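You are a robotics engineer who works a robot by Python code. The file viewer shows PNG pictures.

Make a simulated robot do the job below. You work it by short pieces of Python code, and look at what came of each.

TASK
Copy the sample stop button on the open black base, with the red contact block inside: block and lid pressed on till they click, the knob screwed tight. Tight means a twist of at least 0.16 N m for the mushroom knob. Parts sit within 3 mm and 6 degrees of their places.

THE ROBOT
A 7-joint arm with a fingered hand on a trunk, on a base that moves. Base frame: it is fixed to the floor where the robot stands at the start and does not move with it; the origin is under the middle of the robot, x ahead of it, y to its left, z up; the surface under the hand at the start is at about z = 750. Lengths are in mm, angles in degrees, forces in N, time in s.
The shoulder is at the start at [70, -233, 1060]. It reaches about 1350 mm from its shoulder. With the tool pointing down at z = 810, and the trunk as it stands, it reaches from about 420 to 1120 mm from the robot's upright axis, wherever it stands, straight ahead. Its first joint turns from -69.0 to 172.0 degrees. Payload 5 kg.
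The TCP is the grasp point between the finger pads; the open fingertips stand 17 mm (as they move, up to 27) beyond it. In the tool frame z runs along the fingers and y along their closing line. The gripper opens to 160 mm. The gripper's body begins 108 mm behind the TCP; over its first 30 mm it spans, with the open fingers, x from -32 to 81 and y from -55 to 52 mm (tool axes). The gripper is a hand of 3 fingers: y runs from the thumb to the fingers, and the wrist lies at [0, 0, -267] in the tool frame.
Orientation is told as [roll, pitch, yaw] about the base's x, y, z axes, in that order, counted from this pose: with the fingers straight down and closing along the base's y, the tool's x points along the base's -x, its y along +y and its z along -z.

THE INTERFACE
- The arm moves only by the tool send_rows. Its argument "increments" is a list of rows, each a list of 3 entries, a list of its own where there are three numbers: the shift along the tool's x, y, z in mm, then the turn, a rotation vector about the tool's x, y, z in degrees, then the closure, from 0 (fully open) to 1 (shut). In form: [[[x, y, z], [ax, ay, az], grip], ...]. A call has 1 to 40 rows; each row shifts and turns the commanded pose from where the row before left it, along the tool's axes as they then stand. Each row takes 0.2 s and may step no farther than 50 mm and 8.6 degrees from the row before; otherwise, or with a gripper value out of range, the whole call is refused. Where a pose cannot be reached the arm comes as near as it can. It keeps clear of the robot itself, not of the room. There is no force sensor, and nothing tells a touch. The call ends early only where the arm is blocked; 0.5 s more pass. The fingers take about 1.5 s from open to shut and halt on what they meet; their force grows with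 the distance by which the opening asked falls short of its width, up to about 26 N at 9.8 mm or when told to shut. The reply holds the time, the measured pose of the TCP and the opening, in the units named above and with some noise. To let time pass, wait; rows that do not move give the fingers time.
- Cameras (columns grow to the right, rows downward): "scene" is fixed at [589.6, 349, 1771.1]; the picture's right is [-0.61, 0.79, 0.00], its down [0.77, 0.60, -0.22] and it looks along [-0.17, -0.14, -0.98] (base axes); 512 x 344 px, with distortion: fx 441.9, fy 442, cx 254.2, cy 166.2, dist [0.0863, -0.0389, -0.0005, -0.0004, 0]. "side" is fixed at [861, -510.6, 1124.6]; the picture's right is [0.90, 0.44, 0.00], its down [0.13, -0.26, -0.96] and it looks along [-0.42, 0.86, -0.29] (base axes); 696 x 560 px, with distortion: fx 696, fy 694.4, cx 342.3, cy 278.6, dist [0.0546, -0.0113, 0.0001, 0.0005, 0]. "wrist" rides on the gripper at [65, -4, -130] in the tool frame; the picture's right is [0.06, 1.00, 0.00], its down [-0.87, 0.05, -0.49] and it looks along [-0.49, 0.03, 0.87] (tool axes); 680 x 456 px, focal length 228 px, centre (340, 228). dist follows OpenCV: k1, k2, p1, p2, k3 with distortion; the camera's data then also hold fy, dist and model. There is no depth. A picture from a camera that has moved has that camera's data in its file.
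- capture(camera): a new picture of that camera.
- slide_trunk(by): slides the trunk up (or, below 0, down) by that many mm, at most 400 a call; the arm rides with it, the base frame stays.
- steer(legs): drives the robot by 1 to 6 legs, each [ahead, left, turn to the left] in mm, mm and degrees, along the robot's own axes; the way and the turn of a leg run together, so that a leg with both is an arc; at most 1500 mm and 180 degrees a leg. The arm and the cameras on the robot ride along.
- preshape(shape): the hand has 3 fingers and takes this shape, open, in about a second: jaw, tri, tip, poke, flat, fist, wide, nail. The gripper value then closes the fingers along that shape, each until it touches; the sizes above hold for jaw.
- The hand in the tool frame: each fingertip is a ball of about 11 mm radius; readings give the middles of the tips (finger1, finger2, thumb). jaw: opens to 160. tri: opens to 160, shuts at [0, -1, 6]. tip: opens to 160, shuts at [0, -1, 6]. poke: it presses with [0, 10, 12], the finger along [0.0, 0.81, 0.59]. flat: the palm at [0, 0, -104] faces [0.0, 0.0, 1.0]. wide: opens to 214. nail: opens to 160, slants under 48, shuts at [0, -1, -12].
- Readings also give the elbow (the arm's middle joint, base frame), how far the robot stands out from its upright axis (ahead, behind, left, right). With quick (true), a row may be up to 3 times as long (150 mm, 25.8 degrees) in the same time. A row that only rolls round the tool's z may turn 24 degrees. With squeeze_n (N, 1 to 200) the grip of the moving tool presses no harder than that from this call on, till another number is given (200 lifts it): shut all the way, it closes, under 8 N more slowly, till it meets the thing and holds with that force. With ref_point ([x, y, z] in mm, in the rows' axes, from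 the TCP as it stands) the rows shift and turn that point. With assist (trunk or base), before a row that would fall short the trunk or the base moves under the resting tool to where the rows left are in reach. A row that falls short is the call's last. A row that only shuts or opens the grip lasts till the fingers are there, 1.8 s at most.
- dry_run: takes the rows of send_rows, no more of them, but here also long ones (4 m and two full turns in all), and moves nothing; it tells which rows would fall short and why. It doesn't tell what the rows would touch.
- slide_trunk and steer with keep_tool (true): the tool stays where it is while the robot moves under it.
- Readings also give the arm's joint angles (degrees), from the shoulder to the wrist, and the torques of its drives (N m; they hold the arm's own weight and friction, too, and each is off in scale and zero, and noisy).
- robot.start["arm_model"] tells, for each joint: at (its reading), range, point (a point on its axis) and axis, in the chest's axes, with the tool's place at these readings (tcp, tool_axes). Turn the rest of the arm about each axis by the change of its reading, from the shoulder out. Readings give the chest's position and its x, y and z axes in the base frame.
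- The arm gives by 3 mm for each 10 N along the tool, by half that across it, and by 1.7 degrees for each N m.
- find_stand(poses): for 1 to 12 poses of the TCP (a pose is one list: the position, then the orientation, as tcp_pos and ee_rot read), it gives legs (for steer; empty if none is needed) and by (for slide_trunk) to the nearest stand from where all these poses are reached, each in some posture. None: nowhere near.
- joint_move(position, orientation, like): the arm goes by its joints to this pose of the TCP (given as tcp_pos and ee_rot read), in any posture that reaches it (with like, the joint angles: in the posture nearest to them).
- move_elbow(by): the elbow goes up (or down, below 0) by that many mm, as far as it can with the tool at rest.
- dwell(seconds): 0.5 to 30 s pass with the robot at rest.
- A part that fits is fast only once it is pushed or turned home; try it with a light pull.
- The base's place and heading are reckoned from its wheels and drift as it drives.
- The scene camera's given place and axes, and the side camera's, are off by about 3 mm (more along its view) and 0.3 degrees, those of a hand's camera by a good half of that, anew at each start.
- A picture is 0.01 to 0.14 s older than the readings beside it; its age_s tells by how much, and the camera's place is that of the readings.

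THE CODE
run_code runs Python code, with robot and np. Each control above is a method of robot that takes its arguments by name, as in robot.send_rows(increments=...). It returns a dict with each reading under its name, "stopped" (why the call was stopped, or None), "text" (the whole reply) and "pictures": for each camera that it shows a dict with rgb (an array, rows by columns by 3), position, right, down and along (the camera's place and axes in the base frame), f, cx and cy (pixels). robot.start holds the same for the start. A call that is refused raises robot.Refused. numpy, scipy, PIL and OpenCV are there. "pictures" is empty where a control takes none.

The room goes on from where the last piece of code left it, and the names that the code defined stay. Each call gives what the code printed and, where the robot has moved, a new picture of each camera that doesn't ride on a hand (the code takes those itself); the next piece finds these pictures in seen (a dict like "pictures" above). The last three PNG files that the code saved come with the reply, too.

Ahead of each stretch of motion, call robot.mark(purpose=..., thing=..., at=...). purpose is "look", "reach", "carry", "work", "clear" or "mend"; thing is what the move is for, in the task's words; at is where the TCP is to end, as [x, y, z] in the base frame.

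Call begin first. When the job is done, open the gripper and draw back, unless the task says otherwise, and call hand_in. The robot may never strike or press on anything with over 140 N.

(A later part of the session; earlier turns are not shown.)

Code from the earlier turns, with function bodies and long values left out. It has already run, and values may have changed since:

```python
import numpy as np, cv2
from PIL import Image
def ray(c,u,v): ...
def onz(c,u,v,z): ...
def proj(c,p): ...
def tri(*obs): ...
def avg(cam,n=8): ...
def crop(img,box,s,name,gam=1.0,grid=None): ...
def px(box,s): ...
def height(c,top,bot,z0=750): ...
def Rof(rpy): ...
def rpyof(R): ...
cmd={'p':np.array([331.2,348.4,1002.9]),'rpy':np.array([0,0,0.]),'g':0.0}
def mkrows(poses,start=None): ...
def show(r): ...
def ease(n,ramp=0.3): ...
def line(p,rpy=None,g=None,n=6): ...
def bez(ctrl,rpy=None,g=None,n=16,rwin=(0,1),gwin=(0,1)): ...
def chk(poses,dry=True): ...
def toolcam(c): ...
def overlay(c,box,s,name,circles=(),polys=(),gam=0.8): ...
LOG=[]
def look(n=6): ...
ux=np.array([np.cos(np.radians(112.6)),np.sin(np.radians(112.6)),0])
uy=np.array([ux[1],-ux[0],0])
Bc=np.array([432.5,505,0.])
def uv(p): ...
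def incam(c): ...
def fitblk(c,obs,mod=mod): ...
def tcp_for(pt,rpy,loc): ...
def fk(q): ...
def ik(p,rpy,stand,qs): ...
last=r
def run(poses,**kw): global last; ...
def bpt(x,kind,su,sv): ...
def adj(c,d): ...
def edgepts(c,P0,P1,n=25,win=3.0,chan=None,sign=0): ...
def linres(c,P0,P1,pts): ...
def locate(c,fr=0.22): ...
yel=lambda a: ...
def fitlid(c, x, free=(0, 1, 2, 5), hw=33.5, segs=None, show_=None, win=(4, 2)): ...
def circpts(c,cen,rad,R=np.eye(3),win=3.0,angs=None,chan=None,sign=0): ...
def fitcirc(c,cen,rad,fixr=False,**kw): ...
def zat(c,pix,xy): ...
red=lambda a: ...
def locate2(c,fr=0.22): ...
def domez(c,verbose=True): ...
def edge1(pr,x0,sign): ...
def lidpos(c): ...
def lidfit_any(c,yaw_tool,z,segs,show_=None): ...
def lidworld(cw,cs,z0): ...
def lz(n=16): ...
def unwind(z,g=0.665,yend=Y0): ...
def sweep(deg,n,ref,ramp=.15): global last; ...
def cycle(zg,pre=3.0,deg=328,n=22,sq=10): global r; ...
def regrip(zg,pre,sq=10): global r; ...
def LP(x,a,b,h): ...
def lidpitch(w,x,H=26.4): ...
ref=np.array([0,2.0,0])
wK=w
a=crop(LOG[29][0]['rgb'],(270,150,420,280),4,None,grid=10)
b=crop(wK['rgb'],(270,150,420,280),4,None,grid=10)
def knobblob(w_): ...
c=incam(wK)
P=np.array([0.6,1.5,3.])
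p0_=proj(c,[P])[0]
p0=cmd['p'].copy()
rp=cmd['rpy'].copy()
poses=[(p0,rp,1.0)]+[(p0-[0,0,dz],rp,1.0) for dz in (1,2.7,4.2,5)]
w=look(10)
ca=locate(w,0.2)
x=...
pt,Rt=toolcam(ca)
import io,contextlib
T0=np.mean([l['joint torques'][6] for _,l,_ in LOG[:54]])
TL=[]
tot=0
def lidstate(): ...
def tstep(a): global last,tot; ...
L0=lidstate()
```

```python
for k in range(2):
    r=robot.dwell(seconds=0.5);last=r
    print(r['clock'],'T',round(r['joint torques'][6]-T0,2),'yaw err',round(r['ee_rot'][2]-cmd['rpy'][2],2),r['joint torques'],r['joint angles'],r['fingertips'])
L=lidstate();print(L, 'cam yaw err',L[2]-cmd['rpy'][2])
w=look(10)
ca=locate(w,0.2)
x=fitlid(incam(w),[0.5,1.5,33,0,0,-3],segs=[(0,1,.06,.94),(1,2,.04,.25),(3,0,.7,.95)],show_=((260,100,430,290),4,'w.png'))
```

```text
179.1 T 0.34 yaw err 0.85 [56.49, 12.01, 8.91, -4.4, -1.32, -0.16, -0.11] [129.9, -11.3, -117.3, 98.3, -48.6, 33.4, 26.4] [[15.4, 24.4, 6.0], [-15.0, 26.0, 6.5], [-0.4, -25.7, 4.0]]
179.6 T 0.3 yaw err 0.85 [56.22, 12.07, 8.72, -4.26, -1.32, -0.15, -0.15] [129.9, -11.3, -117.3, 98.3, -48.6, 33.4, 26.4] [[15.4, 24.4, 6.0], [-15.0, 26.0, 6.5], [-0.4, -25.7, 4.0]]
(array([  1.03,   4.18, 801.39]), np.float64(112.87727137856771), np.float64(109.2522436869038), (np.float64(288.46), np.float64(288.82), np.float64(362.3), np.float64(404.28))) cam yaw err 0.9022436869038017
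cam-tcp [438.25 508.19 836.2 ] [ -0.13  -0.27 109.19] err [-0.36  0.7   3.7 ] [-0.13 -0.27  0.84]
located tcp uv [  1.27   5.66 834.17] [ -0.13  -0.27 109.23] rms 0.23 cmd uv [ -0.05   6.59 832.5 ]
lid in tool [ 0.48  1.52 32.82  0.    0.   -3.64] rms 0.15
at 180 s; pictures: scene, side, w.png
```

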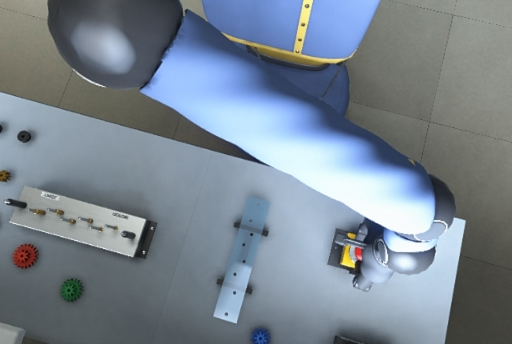

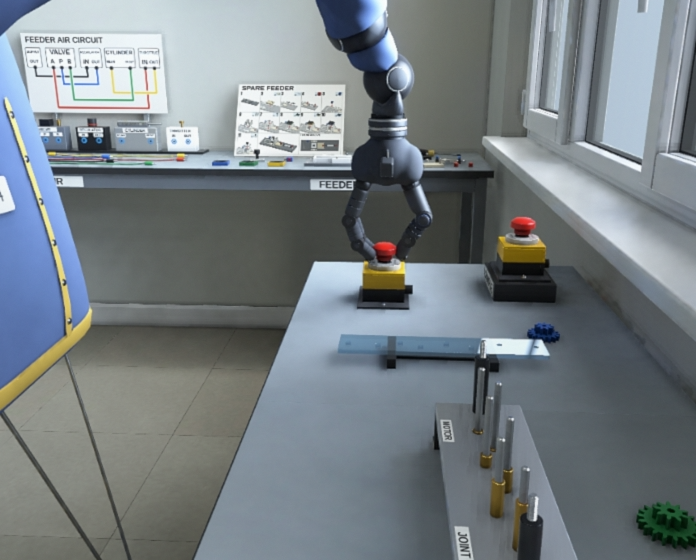

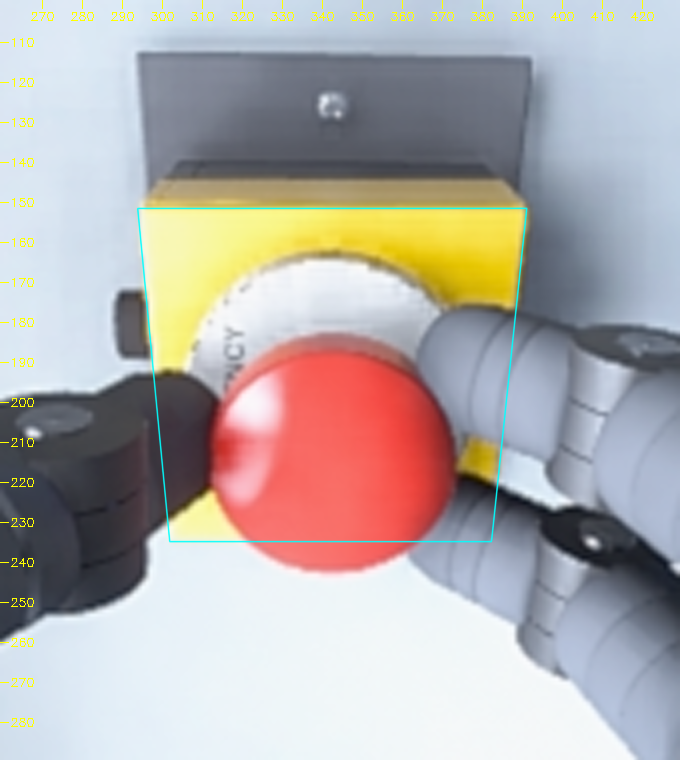

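```python
rp0=cmd['rpy'].copy();piv=cmd['p']+Rof(rp0)@ref
robot.mark(purpose="work",thing="knob and lid: ease off and check with a light pull",at=[round(float(v),1) for v in (cmd['p'][0],cmd['p'][1],837.5)])
poses=[]
for dy,z in ((1.0,832.5),(2.2,833),(3.0,834.2),(3.0,835.8),(3.0,837.4),(3.0,838.5),(3.0,838.9)):
    rp=rp0+[0,0,dy];p=piv-Rof(rp)@ref;p[2]=z;poses.append((p,rp,1.0))
r=run(poses)
w=look(10);s=lz(24)
ca=locate(w,0.2)
x=fitlid(incam(w),[0.5,1.5,34,0,0,-1],segs=[(0,1,.06,.94),(1,2,.04,.25),(3,0,.7,.95)],show_=((260,100,430,290),4,'w.png'))
pt,Rt=toolcam(ca)
print('lid centre uv',uv(pt+Rt@x[:3]),'lid yaw',rpyof(Rt)[2]-x[5],knobblob(w))
```

```text
t 181.3 stop None tcp [437.6, 507.7, 839.1] [0.0, -0.1, 111.6] w 30.5 | cmd [438.57 507.59 838.9 ] [  0.     0.   111.35]
 tips [[15.4, 24.4, 6.0], [-15.0, 26.0, 6.5], [-0.4, -25.7, 4.0]] 
 q [130.8, -11.6, -117.9, 98.4, -47.5, 34.0, 24.6] 
 tq [61.0, 14.17, 11.48, -5.63, -0.96, -0.12, -0.5] chest [3.9, 2.1, 1059.4] elbow [488.5, 113.1, 1402.8]
joints allow a turn about the tool's z of [160.0, -60.0]
cam-tcp [437.09 508.39 839.63] [ -0.08  -0.12 111.45] err [-1.48  0.8   0.73] [-0.08 -0.12  0.1 ]
{'botL': 287.4, 'botR': 287.54, 'topL': 271.68, 'topR': 271.66, 'left': 362.24, 'right': 404.22} avg 287.47
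located tcp uv [  1.19   4.9  837.07] [ -0.08  -0.12 111.43] rms 0.15 cmd uv [  0.06   6.6  838.9 ]
lid in tool [ 0.54  1.03 33.6   0.    0.   -1.45] rms 0.22
lid centre uv [  0.74   3.91 803.47] lid yaw 112.88436233963736 [342.   212.98  30.03]
at 181 s; pictures: scene, side, w.png
```

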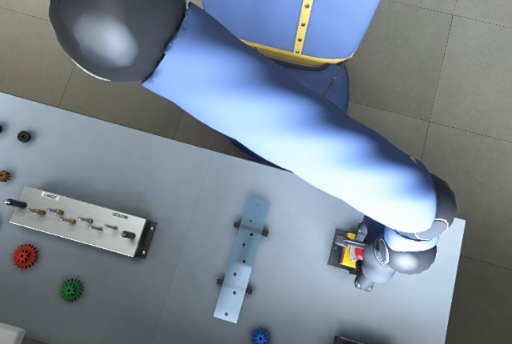

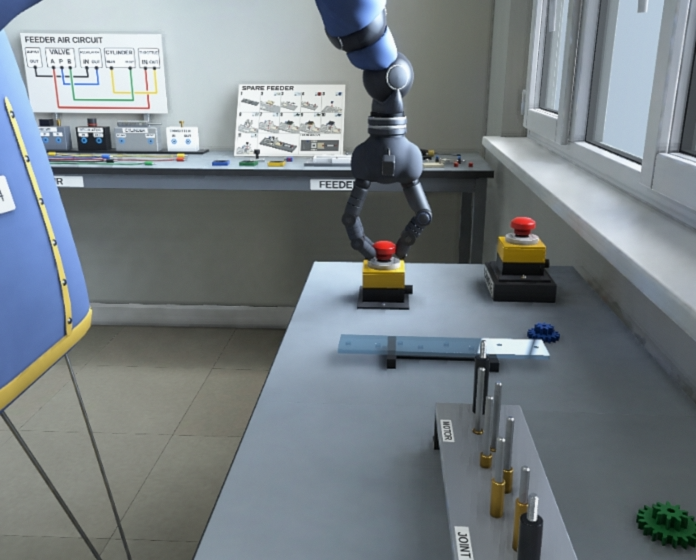

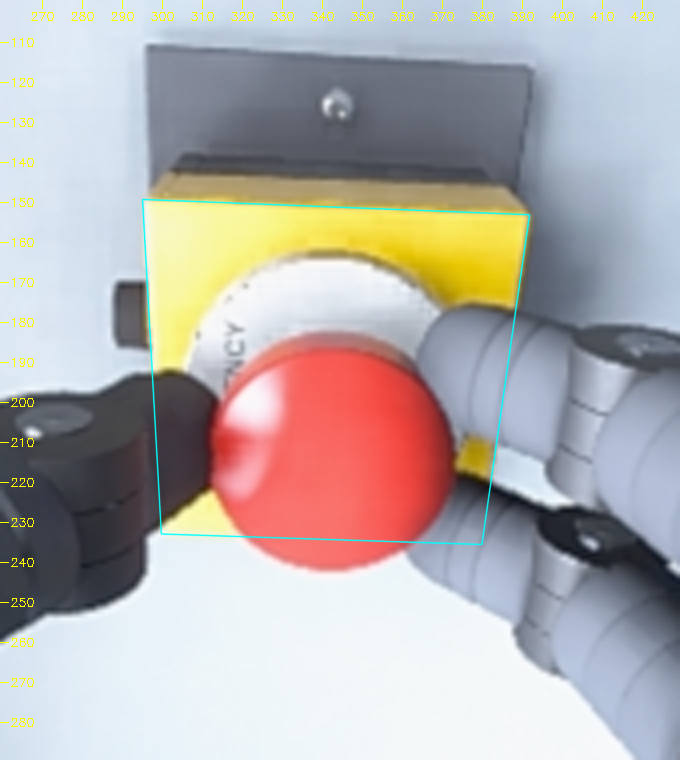

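```python
for i in list(range(5,11))+list(range(13,18))+list(range(29,55))+list(range(59,len(LOG))):
    w_,l_,c_=LOG[i];p_,R_=toolcam(w_)
    print(i,l_['clock'],'cmd',np.round(c_['p'][2],1),np.round(c_['rpy'],1),'g',round(float(c_['g']),2),'err',np.round((np.array(l_['tcp_pos'])+p_)/2-c_['p'],1),'rot',np.round((rpyof(R_)-c_['rpy']+180)%360-180,2),'q1',l_['joint angles'][0],'tq',l_['joint torques'])
```

```text
5 19.3 cmd 804.0 [  2.2   0.  112.9] g 1.0 err [ 0.1  2.  -1. ] rot [-0.16  0.08  0.07] q1 114.8 tq [68.43, 8.16, 18.69, -2.96, -0.85, -0.31, -0.47]
6 20.6 cmd 790.0 [  2.    0.  112.4] g 1.0 err [0.7 0.4 1. ] rot [0.12 0.07 0.09] q1 113.9 tq [66.21, 7.08, 18.06, -2.84, -0.07, -0.51, -0.37]
7 21.4 cmd 784.0 [  2.    0.  112.4] g 1.0 err [0.3 0.7 7.1] rot [-0.1  -0.09  0.03] q1 113.8 tq [54.18, 3.97, 10.28, -1.06, -0.19, -0.5, -0.45]
8 22.0 cmd 779.0 [  2.    0.  112.4] g 1.0 err [1.1 0.5 9.8] rot [-0.15 -0.11 -0.09] q1 113.6 tq [46.87, 2.45, 5.07, 0.55, -0.22, -0.49, -0.45]
9 23.0 cmd 794.0 [  2.    0.  112.4] g 1.0 err [ 1.4  1.6 -3.2] rot [ 0.18  0.16 -0.04] q1 113.8 tq [73.03, 6.9, 24.24, -3.79, 0.51, -0.11, -0.42]
10 24.9 cmd 816.0 [  2.    0.  112.4] g 0.88 err [ 1.4  0.3 -1. ] rot [ 0.18  0.1  -0.01] q1 115.2 tq [67.31, 7.81, 17.89, -3.42, -0.81, -0.21, -0.47]
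13 37.8 cmd 812.5 [  0.    0.  112.2] g 1.0 err [ 0.   0.6 -0.5] rot [ 0.06 -0.03  0.06] q1 119.7 tq [65.8, 10.29, 17.13, -3.67, -0.77, -0.33, -0.43]
14 39.0 cmd 800.5 [  0.    0.  112.2] g 1.0 err [-0.1  0.6  1.1] rot [-0.04 -0.06 -0.06] q1 118.9 tq [63.51, 8.35, 15.84, -3.16, -0.6, -0.22, -0.4]
15 40.0 cmd 791.5 [  0.    0.  112.2] g 1.0 err [0.2 1.3 9.4] rot [-0.22 -0.22 -0.08] q1 118.7 tq [50.08, 5.9, 5.13, -0.53, -0.91, -0.33, -0.42]
16 41.1 cmd 804.2 [  0.    0.  112.2] g 1.0 err [-0.6  2.2 -3.1] rot [-0.18  0.04 -0.04] q1 119.1 tq [72.87, 12.84, 19.99, -4.72, -1.41, -0.21, -0.44]
17 43.4 cmd 836.0 [  0.    0.  112.2] g 0.53 err [-0.4  1.7 -0.8] rot [-0.05 -0.14 -0.01] q1 121.1 tq [64.67, 9.58, 16.2, -3.99, -0.87, -0.18, -0.46]
29 73.3 cmd 851.5 [  0.   0. 292.] g 1.0 err [-0.3  1.1  0.3] rot [ 0.13  0.11 -0.15] q1 128.4 tq [62.21, 13.3, 14.16, -4.84, -0.72, -0.31, -0.44]
30 74.9 cmd 840.5 [ -0.1  -0.1 292. ] g 1.0 err [-0.9  1.9  2.6] rot [ 0.34  0.23 -0.24] q1 127.8 tq [54.62, 10.3, 8.51, -3.53, -0.99, -0.27, -0.39]
31 76.2 cmd 841.0 [ -0.2  -0.1 292. ] g 1.0 err [-0.3  2.9  3.1] rot [ 0.15  0.19 -0.19] q1 127.8 tq [56.03, 11.68, 9.0, -3.05, -1.62, 0.19, -0.45]
32 81.3 cmd 840.0 [  0.   0. 112.] g 1.0 err [0.5 0.9 3.2] rot [-0.19 -0.23  0.2 ] q1 118.2 tq [59.29, 7.27, 14.67, -2.34, -0.46, -0.37, -0.53]
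33 85.7 cmd 839.3 [  0.   0. -34.] g 1.0 err [ 1.  -0.2  1.8] rot [ 0.28 -0.    0.15] q1 116.4 tq [60.37, 7.4, 14.57, -2.11, -0.75, -0.33, -0.46]
34 86.5 cmd 844.5 [  0.   0. -34.] g 1.0 err [-0.6  0.  -0.4] rot [0.33 0.02 0.03] q1 116.6 tq [67.59, 8.25, 18.62, -3.42, -0.87, -0.19, -0.42]
35 87.5 cmd 854.0 [  0.    0.  -33.2] g 1.0 err [0.3 1.1 0.1] rot [ 0.34  0.09 -0.33] q1 117.1 tq [67.73, 9.15, 19.39, -3.5, -0.79, -0.21, -0.42]
36 89.4 cmd 832.0 [  1.3   0.  -32.9] g 1.0 err [-0.2  0.5  8.8] rot [ 0.34 -0.08 -0.06] q1 116.5 tq [48.04, 3.46, 6.48, 0.35, -0.39, -0.14, -0.51]
37 90.5 cmd 844.4 [  1.3   0.  -32.9] g 1.0 err [ 0.3  0.1 -0.1] rot [ 0.18 -0.13 -0.04] q1 116.8 tq [65.43, 8.8, 18.0, -2.55, -0.86, 0.11, -0.44]
38 92.1 cmd 884.0 [  1.3   0.  -32.9] g 1.0 err [-0.7  0.7 -0.7] rot [ 0.03 -0.1  -0.07] q1 119.4 tq [66.48, 9.16, 18.25, -3.98, -0.81, -0.23, -0.54]
39 93.9 cmd 841.2 [  1.3   0.  -32.9] g 1.0 err [-0.3  0.9  2.1] rot [ 0.07 -0.21 -0.07] q1 116.7 tq [64.7, 7.45, 17.06, -2.48, -0.6, -0.17, -0.5]
40 94.8 cmd 832.0 [  1.3   0.  -32.9] g 1.0 err [-0.   0.8  9.1] rot [ 0.23 -0.27 -0.16] q1 116.4 tq [50.03, 3.78, 8.13, -0.39, -0.31, -0.28, -0.45]
41 96.1 cmd 844.2 [  1.3   0.  -32.9] g 1.0 err [-0.3  0.9  0.4] rot [ 0.18 -0.22 -0.05] q1 116.7 tq [67.93, 8.21, 18.88, -3.64, -0.79, -0.21, -0.42]
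42 99.2 cmd 841.0 [  1.3   0.  -32.9] g 1.0 err [0.2 1.4 1.8] rot [ 0.09 -0.27 -0.1 ] q1 116.7 tq [64.52, 7.74, 17.05, -2.4, -0.66, -0.2, -0.49]
43 100.1 cmd 831.5 [  1.3   0.  -32.9] g 1.0 err [0.3 0.5 9.8] rot [ 0.24 -0.11 -0.17] q1 116.4 tq [50.16, 5.0, 7.38, 0.11, -1.09, -0.21, -0.47]
44 101.7 cmd 843.2 [  1.3   0.  -32.9] g 1.0 err [ 0.4  0.1 -0.1] rot [ 0.06 -0.17 -0.01] q1 117.0 tq [66.45, 9.32, 18.48, -2.84, -0.8, -0.38, -0.38]
45 102.3 cmd 840.0 [  1.3   0.  -32.9] g 1.0 err [-1.5  0.5  2.9] rot [ 0.08 -0.23 -0.16] q1 116.9 tq [62.48, 6.93, 15.32, -2.53, -0.51, -0.14, -0.44]
46 103.0 cmd 836.5 [  1.3   0.  -32.9] g 1.0 err [-1.2  0.5  5.8] rot [ 0.16 -0.22 -0.15] q1 116.8 tq [56.25, 6.64, 11.78, -1.04, -0.78, -0.26, -0.41]
47 103.8 cmd 828.0 [  1.3   0.  -32.9] g 1.0 err [-0.9  0.4 12.5] rot [ 0.24 -0.1  -0.15] q1 116.5 tq [43.0, 2.95, 1.04, 0.34, -0.8, -0.66, -0.44]
48 105.9 cmd 840.3 [  1.3   0.  -32.9] g 0.68 err [-0.1  0.3  0.1] rot [ 0.03 -0.15 -0.15] q1 116.6 tq [66.92, 8.09, 18.79, -3.03, -0.8, -0.26, -0.43]
49 109.9 cmd 842.0 [  0.   0. 294.] g 0.67 err [-0.5  0.2  0.4] rot [ 0.11 -0.1   0.14] q1 137.9 tq [57.47, 16.86, 7.97, -6.62, -0.92, -0.23, -0.55]
50 112.7 cmd 839.0 [  0.   0. 294.] g 1.0 err [0.7 0.6 2.5] rot [ 0.16 -0.09 -0.23] q1 137.9 tq [53.85, 15.33, 7.48, -4.81, -0.76, 0.14, -0.55]
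51 117.7 cmd 839.0 [  0.   0. -34.] g 1.0 err [0.5 1.7 1.2] rot [ 0.34  0.04 -0.01] q1 115.6 tq [65.2, 7.45, 16.91, -2.32, -1.16, -0.18, -0.55]
52 129.1 cmd 837.7 [  0.   0. -34.] g 1.0 err [-0.5  1.  -0. ] rot [ 0.07  0.03 -0.12] q1 116.7 tq [65.93, 8.33, 18.4, -2.57, -0.61, -0.14, -0.43]
53 140.6 cmd 836.0 [  0.   0. -34.] g 1.0 err [-0.4  0.6  0.9] rot [ 0.2  -0.11 -0.04] q1 117.1 tq [63.49, 8.03, 17.08, -2.36, -1.12, 0.14, -0.42]
54 153.4 cmd 835.2 [  0.   0. -33.] g 1.0 err [-0.7  1.5  1.3] rot [ 0.2   0.21 -0.08] q1 116.6 tq [64.14, 8.55, 15.14, -2.49, -1.1, -0.23, -0.37]
59 164.5 cmd 845.0 [  0.    0.  112.2] g 1.0 err [-0.8  0.5  0.3] rot [ 0.12 -0.13  0.12] q1 133.3 tq [59.75, 15.01, 11.6, -5.86, -0.72, -0.18, -0.42]
60 164.5 cmd 845.0 [  0.    0.  112.2] g 1.0 err [-0.8  0.5  0.3] rot [ 0.12 -0.13  0.12] q1 133.3 tq [59.75, 15.01, 11.6, -5.86, -0.72, -0.18, -0.42]
61 166.1 cmd 812.5 [  0.    0.  112.2] g 1.0 err [-0.6 -0.5  0.3] rot [ 0.06 -0.18  0.08] q1 131.3 tq [61.66, 14.49, 11.24, -5.38, -0.71, -0.34, -0.4]
62 168.0 cmd 801.3 [  0.    0.  111.8] g 1.0 err [-0.4  0.3  1.1] rot [ 0.09 -0.19  0.42] q1 130.5 tq [58.35, 13.9, 9.41, -4.24, -0.92, -0.17, -0.54]
63 169.9 cmd 790.5 [  0.    0.  111.8] g 1.0 err [-0.1 -0.3  9.3] rot [ 0.23 -0.2   0.44] q1 128.1 tq [42.42, 6.87, 3.97, -0.53, -0.48, -0.78, -0.49]
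64 171.8 cmd 802.3 [  0.    0.  111.8] g 1.0 err [-0.6  0.4 -0.8] rot [ 0.13 -0.08  0.  ] q1 128.3 tq [66.07, 14.62, 13.71, -6.6, -1.03, -0.29, -0.38]
65 171.8 cmd 802.3 [  0.    0.  111.8] g 1.0 err [-0.6  0.4 -0.8] rot [ 0.13 -0.08  0.  ] q1 128.3 tq [66.07, 14.62, 13.71, -6.6, -1.03, -0.29, -0.38]
66 175.0 cmd 837.5 [  0.    0.  111.8] g 0.68 err [-0.4  1.3 -0.9] rot [-0.02 -0.25 -0.21] q1 130.4 tq [60.58, 13.48, 11.85, -5.79, -0.75, -0.23, -0.45]
67 177.2 cmd 832.5 [  0.    0.  111.8] g 1.0 err [-0.8  0.7  4. ] rot [-0.11 -0.27 -0.1 ] q1 130.2 tq [53.27, 11.09, 9.99, -4.21, -0.38, -0.26, -0.42]
68 179.6 cmd 832.5 [  0.    0.  108.4] g 1.0 err [-0.4  0.7  3.8] rot [-0.13 -0.27  0.84] q1 129.9 tq [56.22, 12.07, 8.72, -4.26, -1.32, -0.15, -0.15]
69 181.3 cmd 838.9 [  0.    0.  111.4] g 1.0 err [-1.2  0.5  0.5] rot [-0.08 -0.12  0.1 ] q1 130.8 tq [61.0, 14.17, 11.48, -5.63, -0.96, -0.12, -0.5]
at 181 s; pictures: none, as the robot has not moved
```

```python
p0=cmd['p'].copy();rp0=cmd['rpy'].copy()
tgt=Bc-0.55*ux+4.5*uy;tgt[2]=802.5;rp=np.array([0,0,112.1])
robot.mark(purpose="mend",thing="lid (freed by the pull): take it by its sides",at=[round(float(v),1) for v in tgt])
pn=p0-[0,0,0.9]
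poses=[(pn,rp0,1.0),(pn,rp0,0.52)]
zs=[836,831,824,817,810,805,803,802.5]
for z in zs:
    f=np.clip((837-z)/(837-815),0,1)
    poses.append((np.r_[p0[:2]+(tgt[:2]-p0[:2])*f,z],rp0+(rp-rp0)*f,0.5))
r=run(poses,squeeze_n=26)
w=look(10);s=lz(24)
ca=locate(w,0.2)
x=fitlid(incam(w),[-0.7,-0.7,-1.2,0,0,-0.4],segs=[(0,1,.06,.94),(1,2,.04,.9),(3,0,.1,.95)],show_=((260,100,430,290),4,'w.png'))
pt,Rt=toolcam(ca)
print('lid centre uv',uv(pt+Rt@x[:3]),'lid yaw',rpyof(Rt)[2]-x[5])
```

```text
t 184.7 stop None tcp [436.1, 506.2, 802.8] [0.0, 0.0, 112.0] w 79.5 | cmd [436.87 506.22 802.5 ] [  0.    0.  112.1]
 tips [[14.7, 49.8, 5.5], [-15.1, 51.8, 6.4], [0.2, -52.4, 4.6]] 
 q [128.1, -12.3, -119.0, 98.9, -47.1, 31.1, 24.5] 
 tq [61.3, 13.72, 12.28, -5.59, -0.8, -0.2, -0.46] chest [5.2, 0.9, 1059.5] elbow [500.5, 127.1, 1383.3]
joints allow a turn about the tool's z of [160.0, -60.0]
cam-tcp [435.88 506.53 803.35] [  0.01  -0.13 112.05] err [-0.99  0.31  0.85] [ 0.01 -0.13 -0.05]
{'botL': 287.64, 'botR': 288.38, 'topL': 272.28, 'topR': 272.58, 'left': 362.24, 'right': 404.2} avg 288.01
located tcp uv [  0.2    3.22 801.16] [  0.01  -0.13 111.89] rms 0.16 cmd uv [ -0.55   4.5  802.5 ]
lid in tool [-0.53 -0.88 -0.84  0.    0.   -0.4 ] rms 0.54
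lid centre uv [  0.72   4.1  802.  ] lid yaw 112.29293385566201
at 185 s; pictures: scene, side, w.png
```

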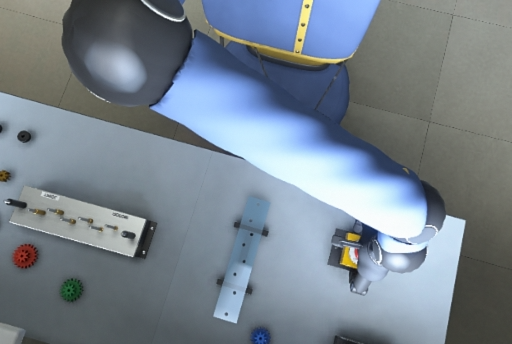

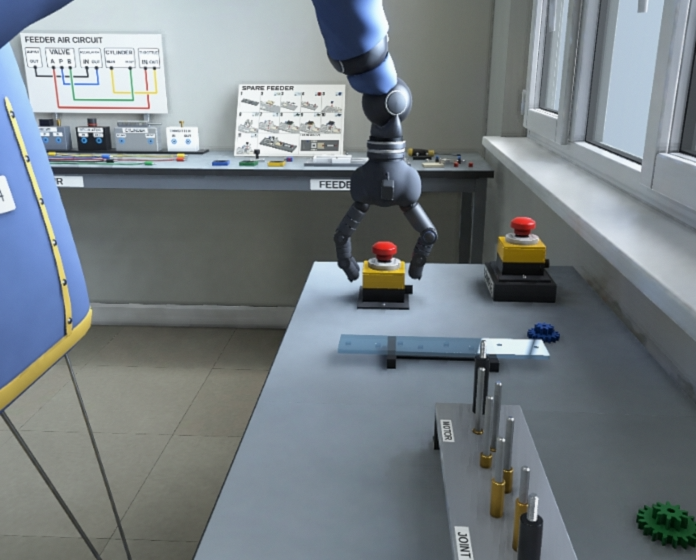

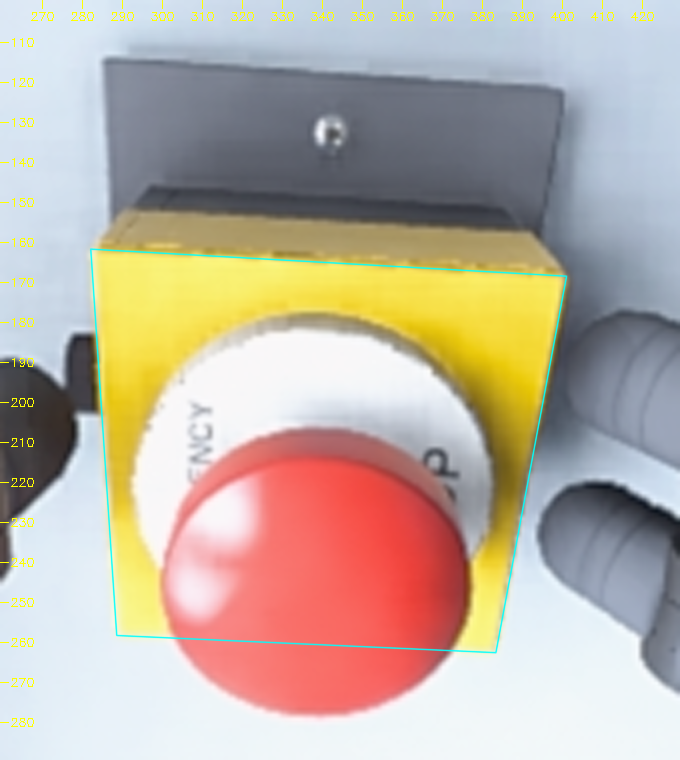

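```python
p0=cmd['p'].copy();rp=cmd['rpy'].copy()
robot.mark(purpose="mend",thing="lid: lift it clear for a fresh press",at=[round(float(v),1) for v in (p0[0],p0[1],827)])
poses=[(p0,rp,1.0)]+[(p0+[0,0,dz],rp,1.0) for dz in (1.5,5,11,17,22,24.5)]
r=run(poses,squeeze_n=26)
w=look(10);s=avg('side',24)
ca=locate(w,0.3)
x=fitlid(incam(w),[-0.7,-0.7,-1.2,0,0,-0.4],segs=[(0,1,.06,.94),(1,2,.04,.9),(3,0,.1,.95)],show_=((260,100,430,290),4,'w.png'))
lidpitch(w,x)
pt,Rt=toolcam(ca)
print('lid centre uv',uv(pt+Rt@x[:3]),'lid yaw',rpyof(Rt)[2]-x[5])
crop(s['rgb'],(345,215,425,310),8,'s.png',gam=0.7,grid=10)
A=s['rgb'].astype(float)
for u0 in (363,367,371,392,396,400):
    print(u0,edge1(A[268:279,u0:u0+3,0].mean(1),268,-1),end='; ')
```

```text
t 187.2 stop None tcp [435.5, 505.6, 826.2] [0.0, 0.0, 112.0] w 61.9 | cmd [436.87 506.22 827.  ] [  0.    0.  112.1]
 tips [[14.9, 42.3, 6.1], [-15.0, 41.4, 6.0], [0.3, -42.0, 4.6]] 
 q [130.1, -11.8, -118.2, 98.8, -47.2, 33.1, 24.4] 
 tq [61.21, 14.51, 12.2, -5.48, -0.86, -0.25, -0.48] chest [5.1, 0.8, 1059.5] elbow [492.1, 116.3, 1394.8]
joints allow a turn about the tool's z of [160.0, -60.0]
cam-tcp [436.45 505.99 828.06] [ -0.04  -0.14 112.07] err [-0.42 -0.23  1.06] [-0.04 -0.14 -0.03]
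located tcp uv [  0.38   2.48 825.87] [ -0.04  -0.14 112.04] rms 0.43 cmd uv [ -0.55   4.5  827.  ]
lid in tool [-0.18 -0.87 -1.11  0.    0.   -0.22] rms 0.46
bottom edge residual px -0.6 px per mm of +x [-0.04 -1.58]
lid centre uv [  0.55   3.35 826.98] lid yaw 112.26856998255997
363 276.16; 367 274.86; 371 274.86; 392 274.94; 396 275.44; 400 276.36;
at 187 s; pictures: scene, side, w.png, s.png
```

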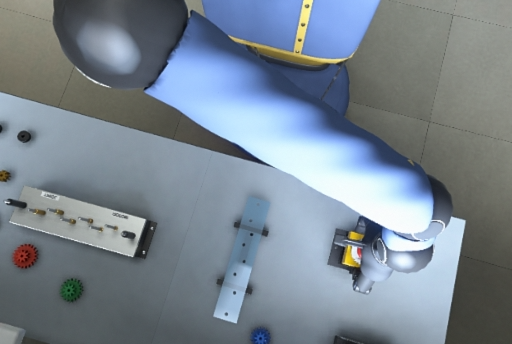

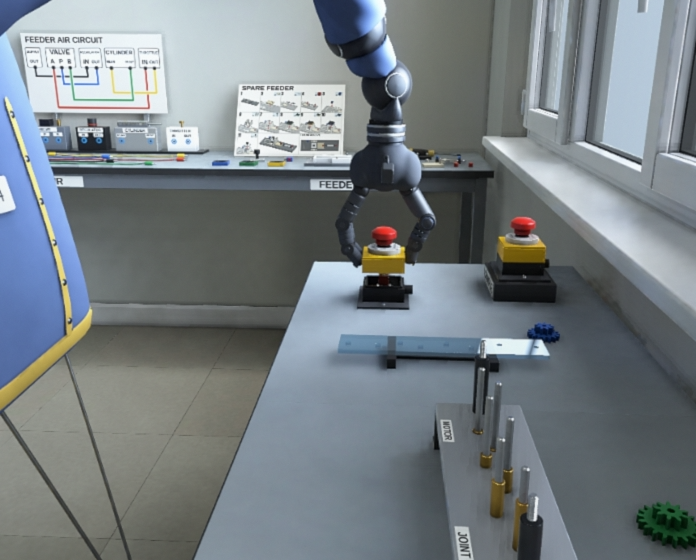

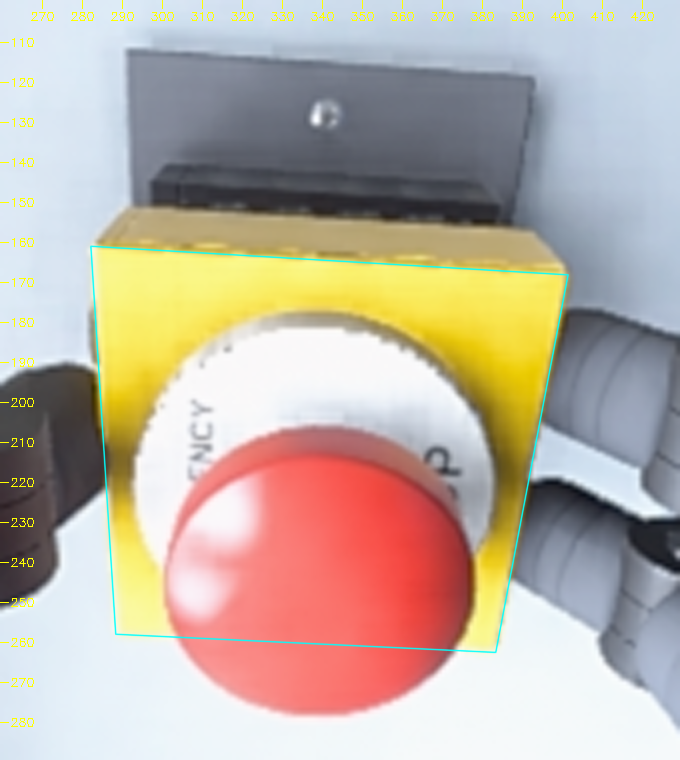

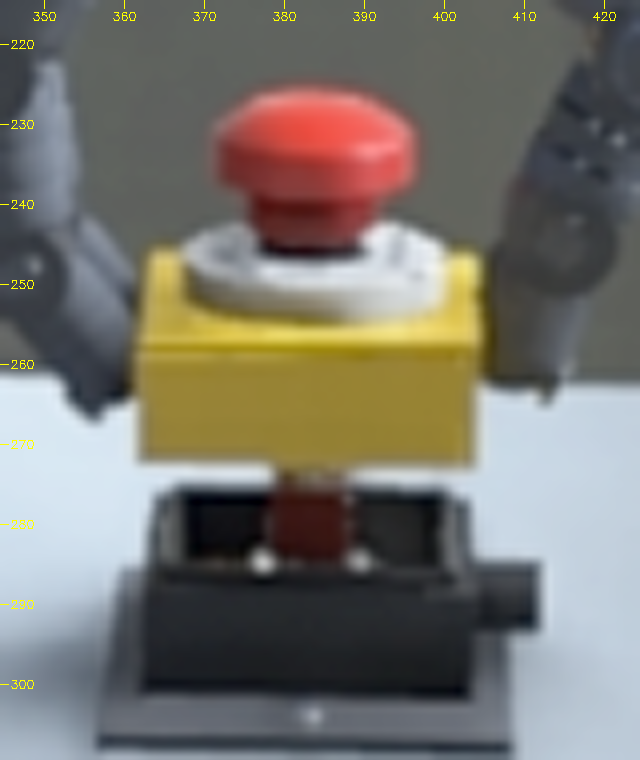

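```python
tgt=Bc-0.2*ux+4.7*uy;tgt[2]=801.5
robot.mark(purpose="mend",thing="lid: set it on the base and press till it clicks",at=[round(float(v),1) for v in (tgt[0],tgt[1],800.5)])
p0=cmd['p'].copy();rp=np.array([0,0,112.0])
poses=[]
for k,z in enumerate((825.5,821.5,816.5,812,808.8,806.3,804.3,802.6,801.5)):
    f=min(1,(k+1)/4);poses.append((np.r_[p0[:2]+(tgt[:2]-p0[:2])*f,z],rp,1.0))
r=run(poses)
w=look(8);d=lidpos(avg('side',16));print({k:float(v) for k,v in d.items()})
ca=locate(w,0.2)
x=fitlid(incam(w),x,segs=[(0,1,.06,.94),(1,2,.04,.9),(3,0,.1,.95)])
pt,Rt=toolcam(ca);lc=uv(pt+Rt@x[:3])
print('lid centre uv',lc,'lid yaw',rpyof(Rt)[2]-x[5])
if d['botL']>287.4 and d['botR']>287.8 and np.hypot(lc[0]-1.0,lc[1]-4.1)<0.9:
    t2=cmd['p'].copy();t2[2]=787.5
    r=run(line(t2,n=9))
    w=look(10);s=lz(24)
    ca=locate(w,0.2)
    x=fitlid(incam(w),x,segs=[(0,1,.06,.94),(1,2,.04,.9),(3,0,.1,.95)],show_=((260,100,430,290),4,'w.png'))
    pt,Rt=toolcam(ca)
    print('lid centre uv',uv(pt+Rt@x[:3]),'lid yaw',rpyof(Rt)[2]-x[5])
```

```text
t 189.3 stop None tcp [435.7, 507.3, 801.7] [0.0, 0.0, 112.0] w 61.9 | cmd [436.92 506.62 801.5 ] [  0.   0. 112.]
 tips [[14.9, 42.3, 6.1], [-15.0, 41.4, 6.0], [0.3, -42.0, 4.6]] 
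 q [128.1, -12.4, -119.0, 98.8, -47.0, 31.2, 24.5] 
 tq [60.69, 13.26, 11.04, -5.21, -0.83, -0.27, -0.5] chest [5.1, 0.8, 1059.6] elbow [497.1, 123.0, 1381.2]
joints allow a turn about the tool's z of [160.0, -60.0]
cam-tcp [436.16 506.81 802.34] [  0.07   0.06 112.  ] err [-0.75  0.19  0.84] [0.07 0.06 0.  ]
{'botL': 287.64, 'botR': 288.28, 'topL': 272.28, 'topR': 272.5, 'left': 362.42, 'right': 404.08}
located tcp uv [  1.28   3.27 800.51] [  0.07   0.06 111.88] rms 0.36 cmd uv [ -0.2   4.7 801.5]
lid in tool [-0.16 -0.92 -1.18  0.    0.   -0.19] rms 0.5
lid centre uv [  1.43   4.19 801.69] lid yaw 112.0700672743646
t 191.2 stop None tcp [435.9, 507.6, 799.2] [0.2, -0.3, 112.0] w 62.4 | cmd [436.92 506.62 787.5 ] [  0.   0. 112.]
 tips [[14.9, 42.3, 6.1], [-15.0, 41.4, 6.0], [0.3, -42.0, 4.6]] 
 q [127.5, -12.4, -119.2, 98.4, -47.0, 31.1, 24.2] 
 tq [38.56, 5.89, -0.25, 0.48, -1.07, -0.94, -0.49] chest [2.6, 0.2, 1059.1] elbow [503.8, 124.4, 1375.6]
joints allow a turn about the tool's z of [160.0, -60.0]
cam-tcp [436.29 507.98 799.11] [  0.22  -0.35 111.91] err [-0.63  1.36 11.61] [ 0.22 -0.35 -0.09]
{'botL': 288.46, 'botR': 288.78, 'topL': 272.76, 'topR': 273.44, 'left': 362.62, 'right': 403.9} avg 288.62
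located tcp uv [  1.02   3.97 797.86] [  0.22  -0.35 111.83] rms 0.29 cmd uv [ -0.2   4.7 787.5]
lid in tool [-0.16 -0.35 -2.9   0.    0.   -0.15] rms 0.43
lid centre uv [  1.16   4.33 800.76] lid yaw 111.98337705850793
at 191 s; pictures: scene, side, w.png
```

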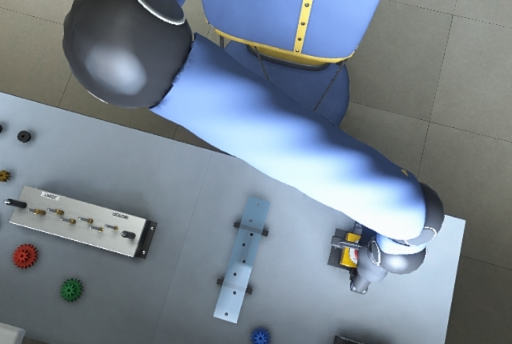

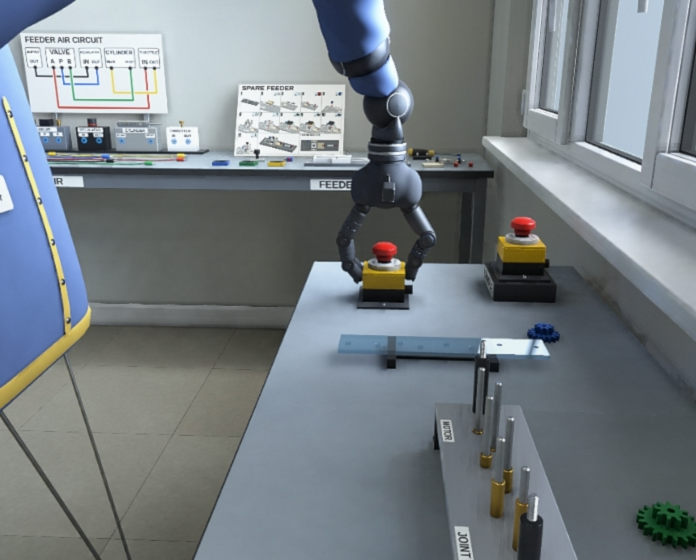

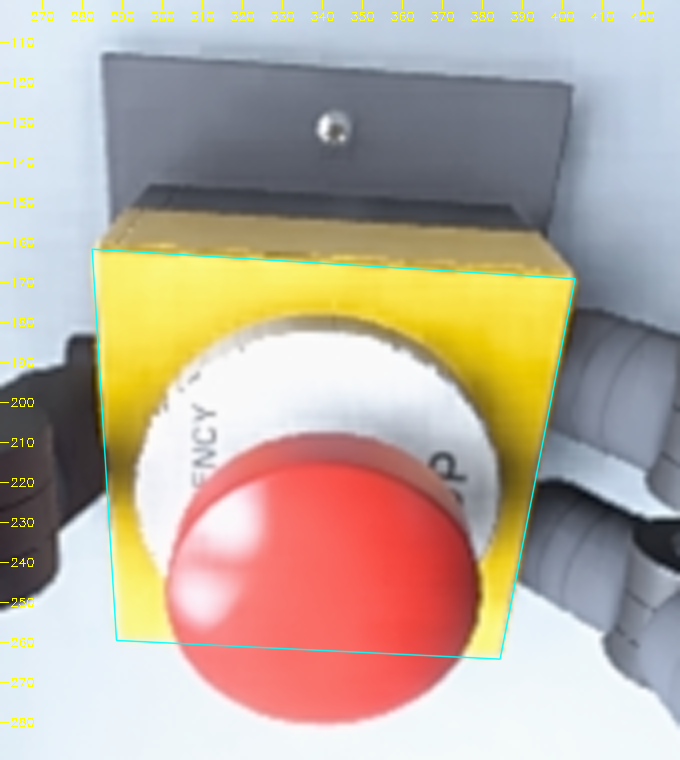

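```python
tgt=cmd['p'].copy();tgt[2]=802.7
robot.mark(purpose="work",thing="lid: check the click with a light pull",at=[round(float(v),1) for v in (tgt[0],tgt[1],801)])
r=run(line(tgt,n=9))
w=look(10);s=lz(24)
ca=locate(w,0.2)
x=fitlid(incam(w),[-0.2,-0.8,-1,0,0,-0.2],segs=[(0,1,.06,.94),(1,2,.04,.9),(3,0,.1,.95)],show_=((260,100,430,290),4,'w.png'))
pt,Rt=toolcam(ca)
print('lid centre uv',uv(pt+Rt@x[:3]),'lid yaw',rpyof(Rt)[2]-x[5])
domez(s)
```

```text
t 193.2 stop None tcp [436.5, 508.3, 800.6] [0.2, -0.1, 112.0] w 62.2 | cmd [436.92 506.62 802.7 ] [  0.   0. 112.]
 tips [[14.9, 42.3, 6.1], [-15.0, 41.4, 6.0], [0.3, -42.0, 4.6]] 
 q [128.3, -12.5, -119.3, 98.8, -46.6, 31.4, 24.6] 
 tq [67.6, 15.54, 14.16, -5.99, -1.3, -0.06, -0.46] chest [4.1, 2.2, 1059.6] elbow [496.6, 123.9, 1381.5]
joints allow a turn about the tool's z of [160.0, -60.0]
cam-tcp [434.97 506.25 801.49] [  0.22  -0.06 111.97] err [-1.94 -0.37 -1.21] [ 0.22 -0.06 -0.03]
{'botL': 288.48, 'botR': 288.82, 'topL': 272.72, 'topR': 273.46, 'left': 362.44, 'right': 403.98} avg 288.65
located tcp uv [  0.98   3.51 799.5 ] [  0.22  -0.06 111.94] rms 0.28 cmd uv [ -0.2   4.7 802.7]
lid in tool [-0.13 -0.8  -1.07  0.    0.   -0.17] rms 0.46
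lid centre uv [  1.1    4.32 800.57] lid yaw 112.10446655972854
top [241.52 241.48] dark steps [249.64 255.28 260.36]
at 193 s; pictures: scene, side, w.png
```

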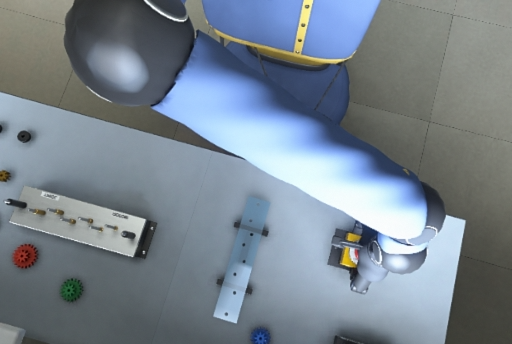

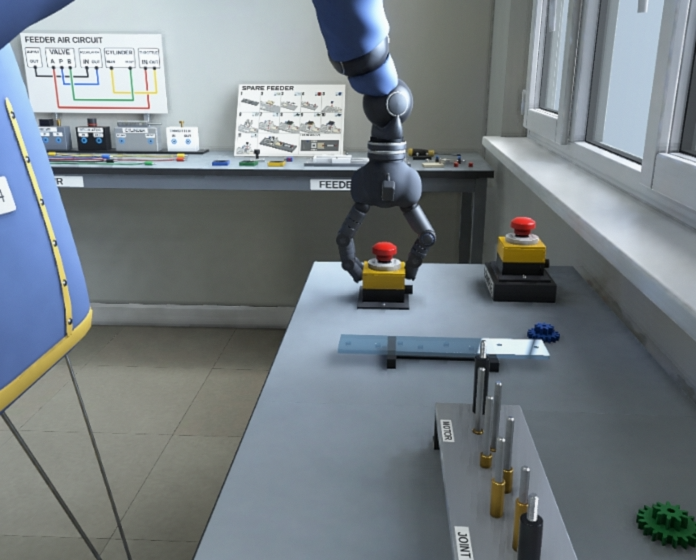

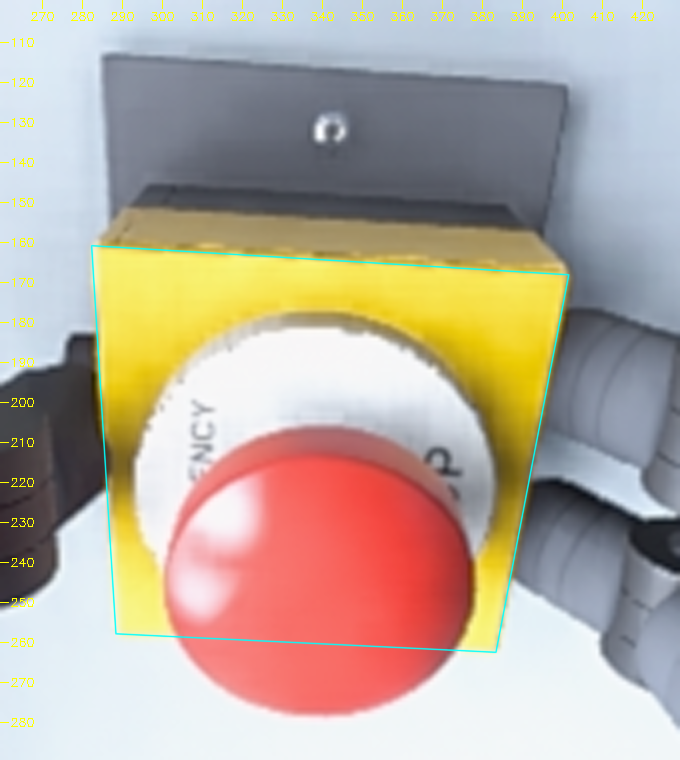

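```python
def topview(c,cen,z,half=32,sc=8):
    a=np.radians(112.12);e1=np.array([np.cos(a),np.sin(a),0]);e2=np.array([e1[1],-e1[0],0])
    t=(np.arange(int(2*half*sc))+.5)/sc-half
    U,V=np.meshgrid(t,t)
    # picture: down = -e2 (table front), right = -e1
    P=np.r_[cen[:2],z]-U[...,None]*e1-V[...,None]*e2
    q=proj(c,P.reshape(-1,3)).reshape(*U.shape,2).astype(np.float32)
    im=cv2.remap(c['rgb'],q[...,0],q[...,1],cv2.INTER_CUBIC)
    n=im.shape[0];cv2.line(im,(n//2,0),(n//2,n),(0,255,255),1);cv2.line(im,(0,n//2),(n,n//2),(0,255,255),1)
    return im
c0=Bc+1.0*ux+4.2*uy
with contextlib.redirect_stdout(io.StringIO()):
    cN=locate(w,0.2);c25=locate(LOG[25][0],0.2)
Image.fromarray(np.hstack([topview(cN,c0,809),topview(c25,c0,809)])).save('w.png')
```

```text
at 193 s; pictures: w.png
```

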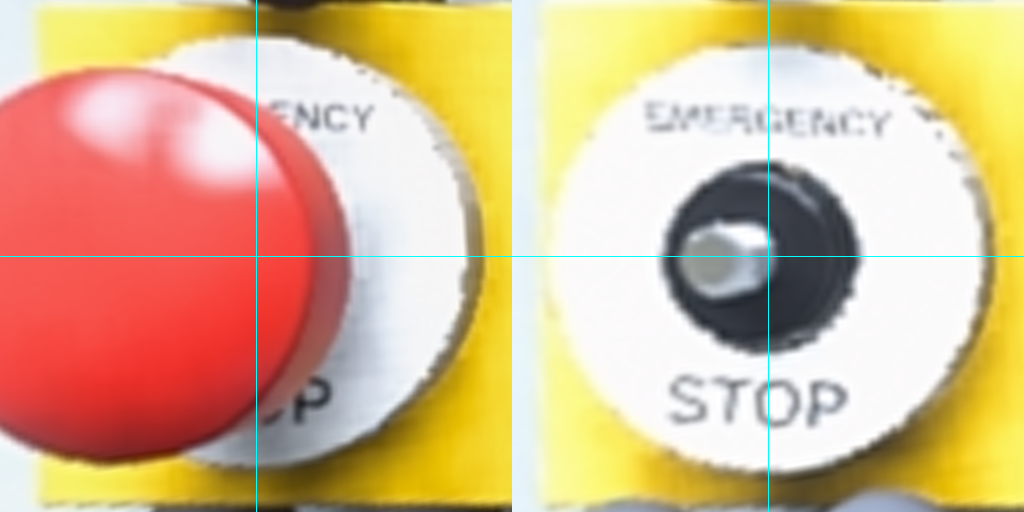

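```python
p0=cmd['p'].copy();rp=cmd['rpy'].copy()
end=np.r_[p0[:2],935]
robot.mark(purpose="clear",thing="finished stop button",at=[round(float(v),1) for v in end])
pn=np.r_[p0[:2],800.5]
poses=[(pn,rp,1.0),(pn,rp,0.47)]
zs=800.5+(935-800.5)*ease(11,.3)
for k,z in enumerate(zs):
    g=0.47-0.17*np.clip((z-815)/100,0,1)
    poses.append((np.r_[p0[:2],z],rp,float(g)))
r=run(poses,squeeze_n=26)
w=look(10);s=lz(32);domez(s)
Image.fromarray(w['rgb']).save('w.png')
a=crop(s['rgb'],(345,228,425,313),7,None,gam=0.75,grid=10);b=crop(s['rgb'],(482,206,562,291),7,None,gam=0.75,grid=10)
Image.fromarray(np.hstack([a,b])).save('s.png')
```

```text
t 197.0 stop None tcp [436.3, 507.3, 934.6] [0.0, 0.0, 112.1] w 111.2 | cmd [436.92 506.62 935.  ] [  0.   0. 112.]
 tips [[15.0, 66.5, 6.8], [-14.8, 65.8, 5.5], [0.3, -66.1, 5.2]] 
 q [137.2, -9.6, -115.0, 96.3, -49.9, 42.2, 21.9] 
 tq [56.99, 14.77, 10.88, -6.98, -0.8, -0.2, -0.48] chest [3.3, 1.2, 1060.4] elbow [458.7, 80.1, 1449.9]
joints allow a turn about the tool's z of [160.0, -70.0]
cam-tcp [435.73 506.63 935.04] [  0.02  -0.12 111.99] err [-1.18  0.01  0.04] [ 0.02 -0.12 -0.01]
{'botL': 288.44, 'botR': 288.82, 'topL': 272.62, 'topR': 273.42, 'left': 362.24, 'right': 404.2} avg 288.63
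top [241.52 241.5 ] dark steps [249.74 255.24 260.36]
at 197 s; pictures: scene, side, w.png, s.png
```

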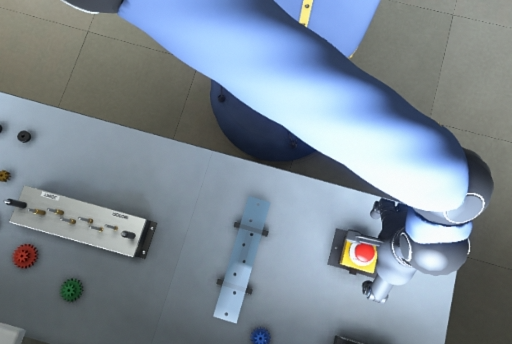

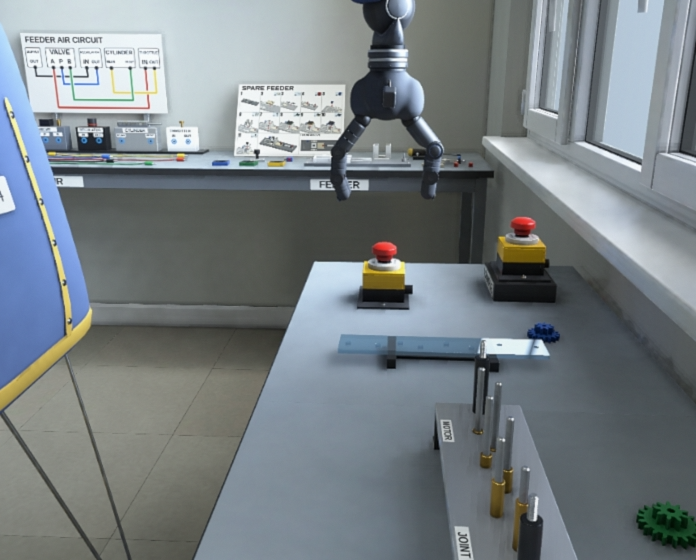

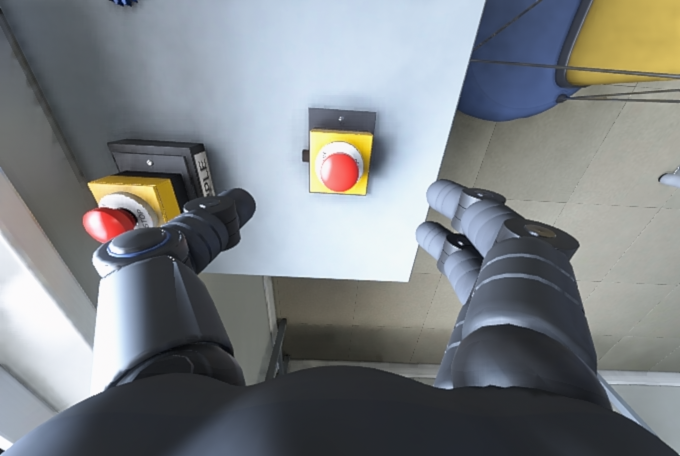

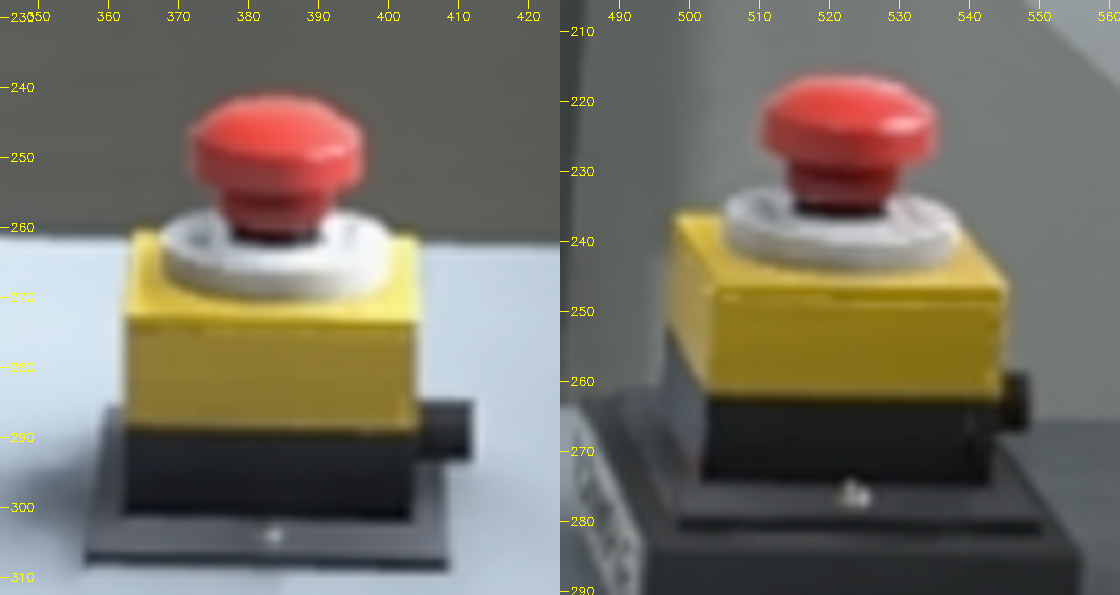

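```python
sc=avg('scene',6)
Image.fromarray(np.vstack([cv2.resize(robot.start['pictures']['scene']['rgb'],None,fx=1.6,fy=1.6),cv2.resize(sc['rgb'],None,fx=1.6,fy=1.6)])).save('sc.png')
Image.fromarray(np.hstack([robot.start['pictures']['side']['rgb'][200:560,220:696],s['rgb'][200:560,220:696]])).save('s.png')
```

```text
at 197 s; pictures: sc.png, s.png
```

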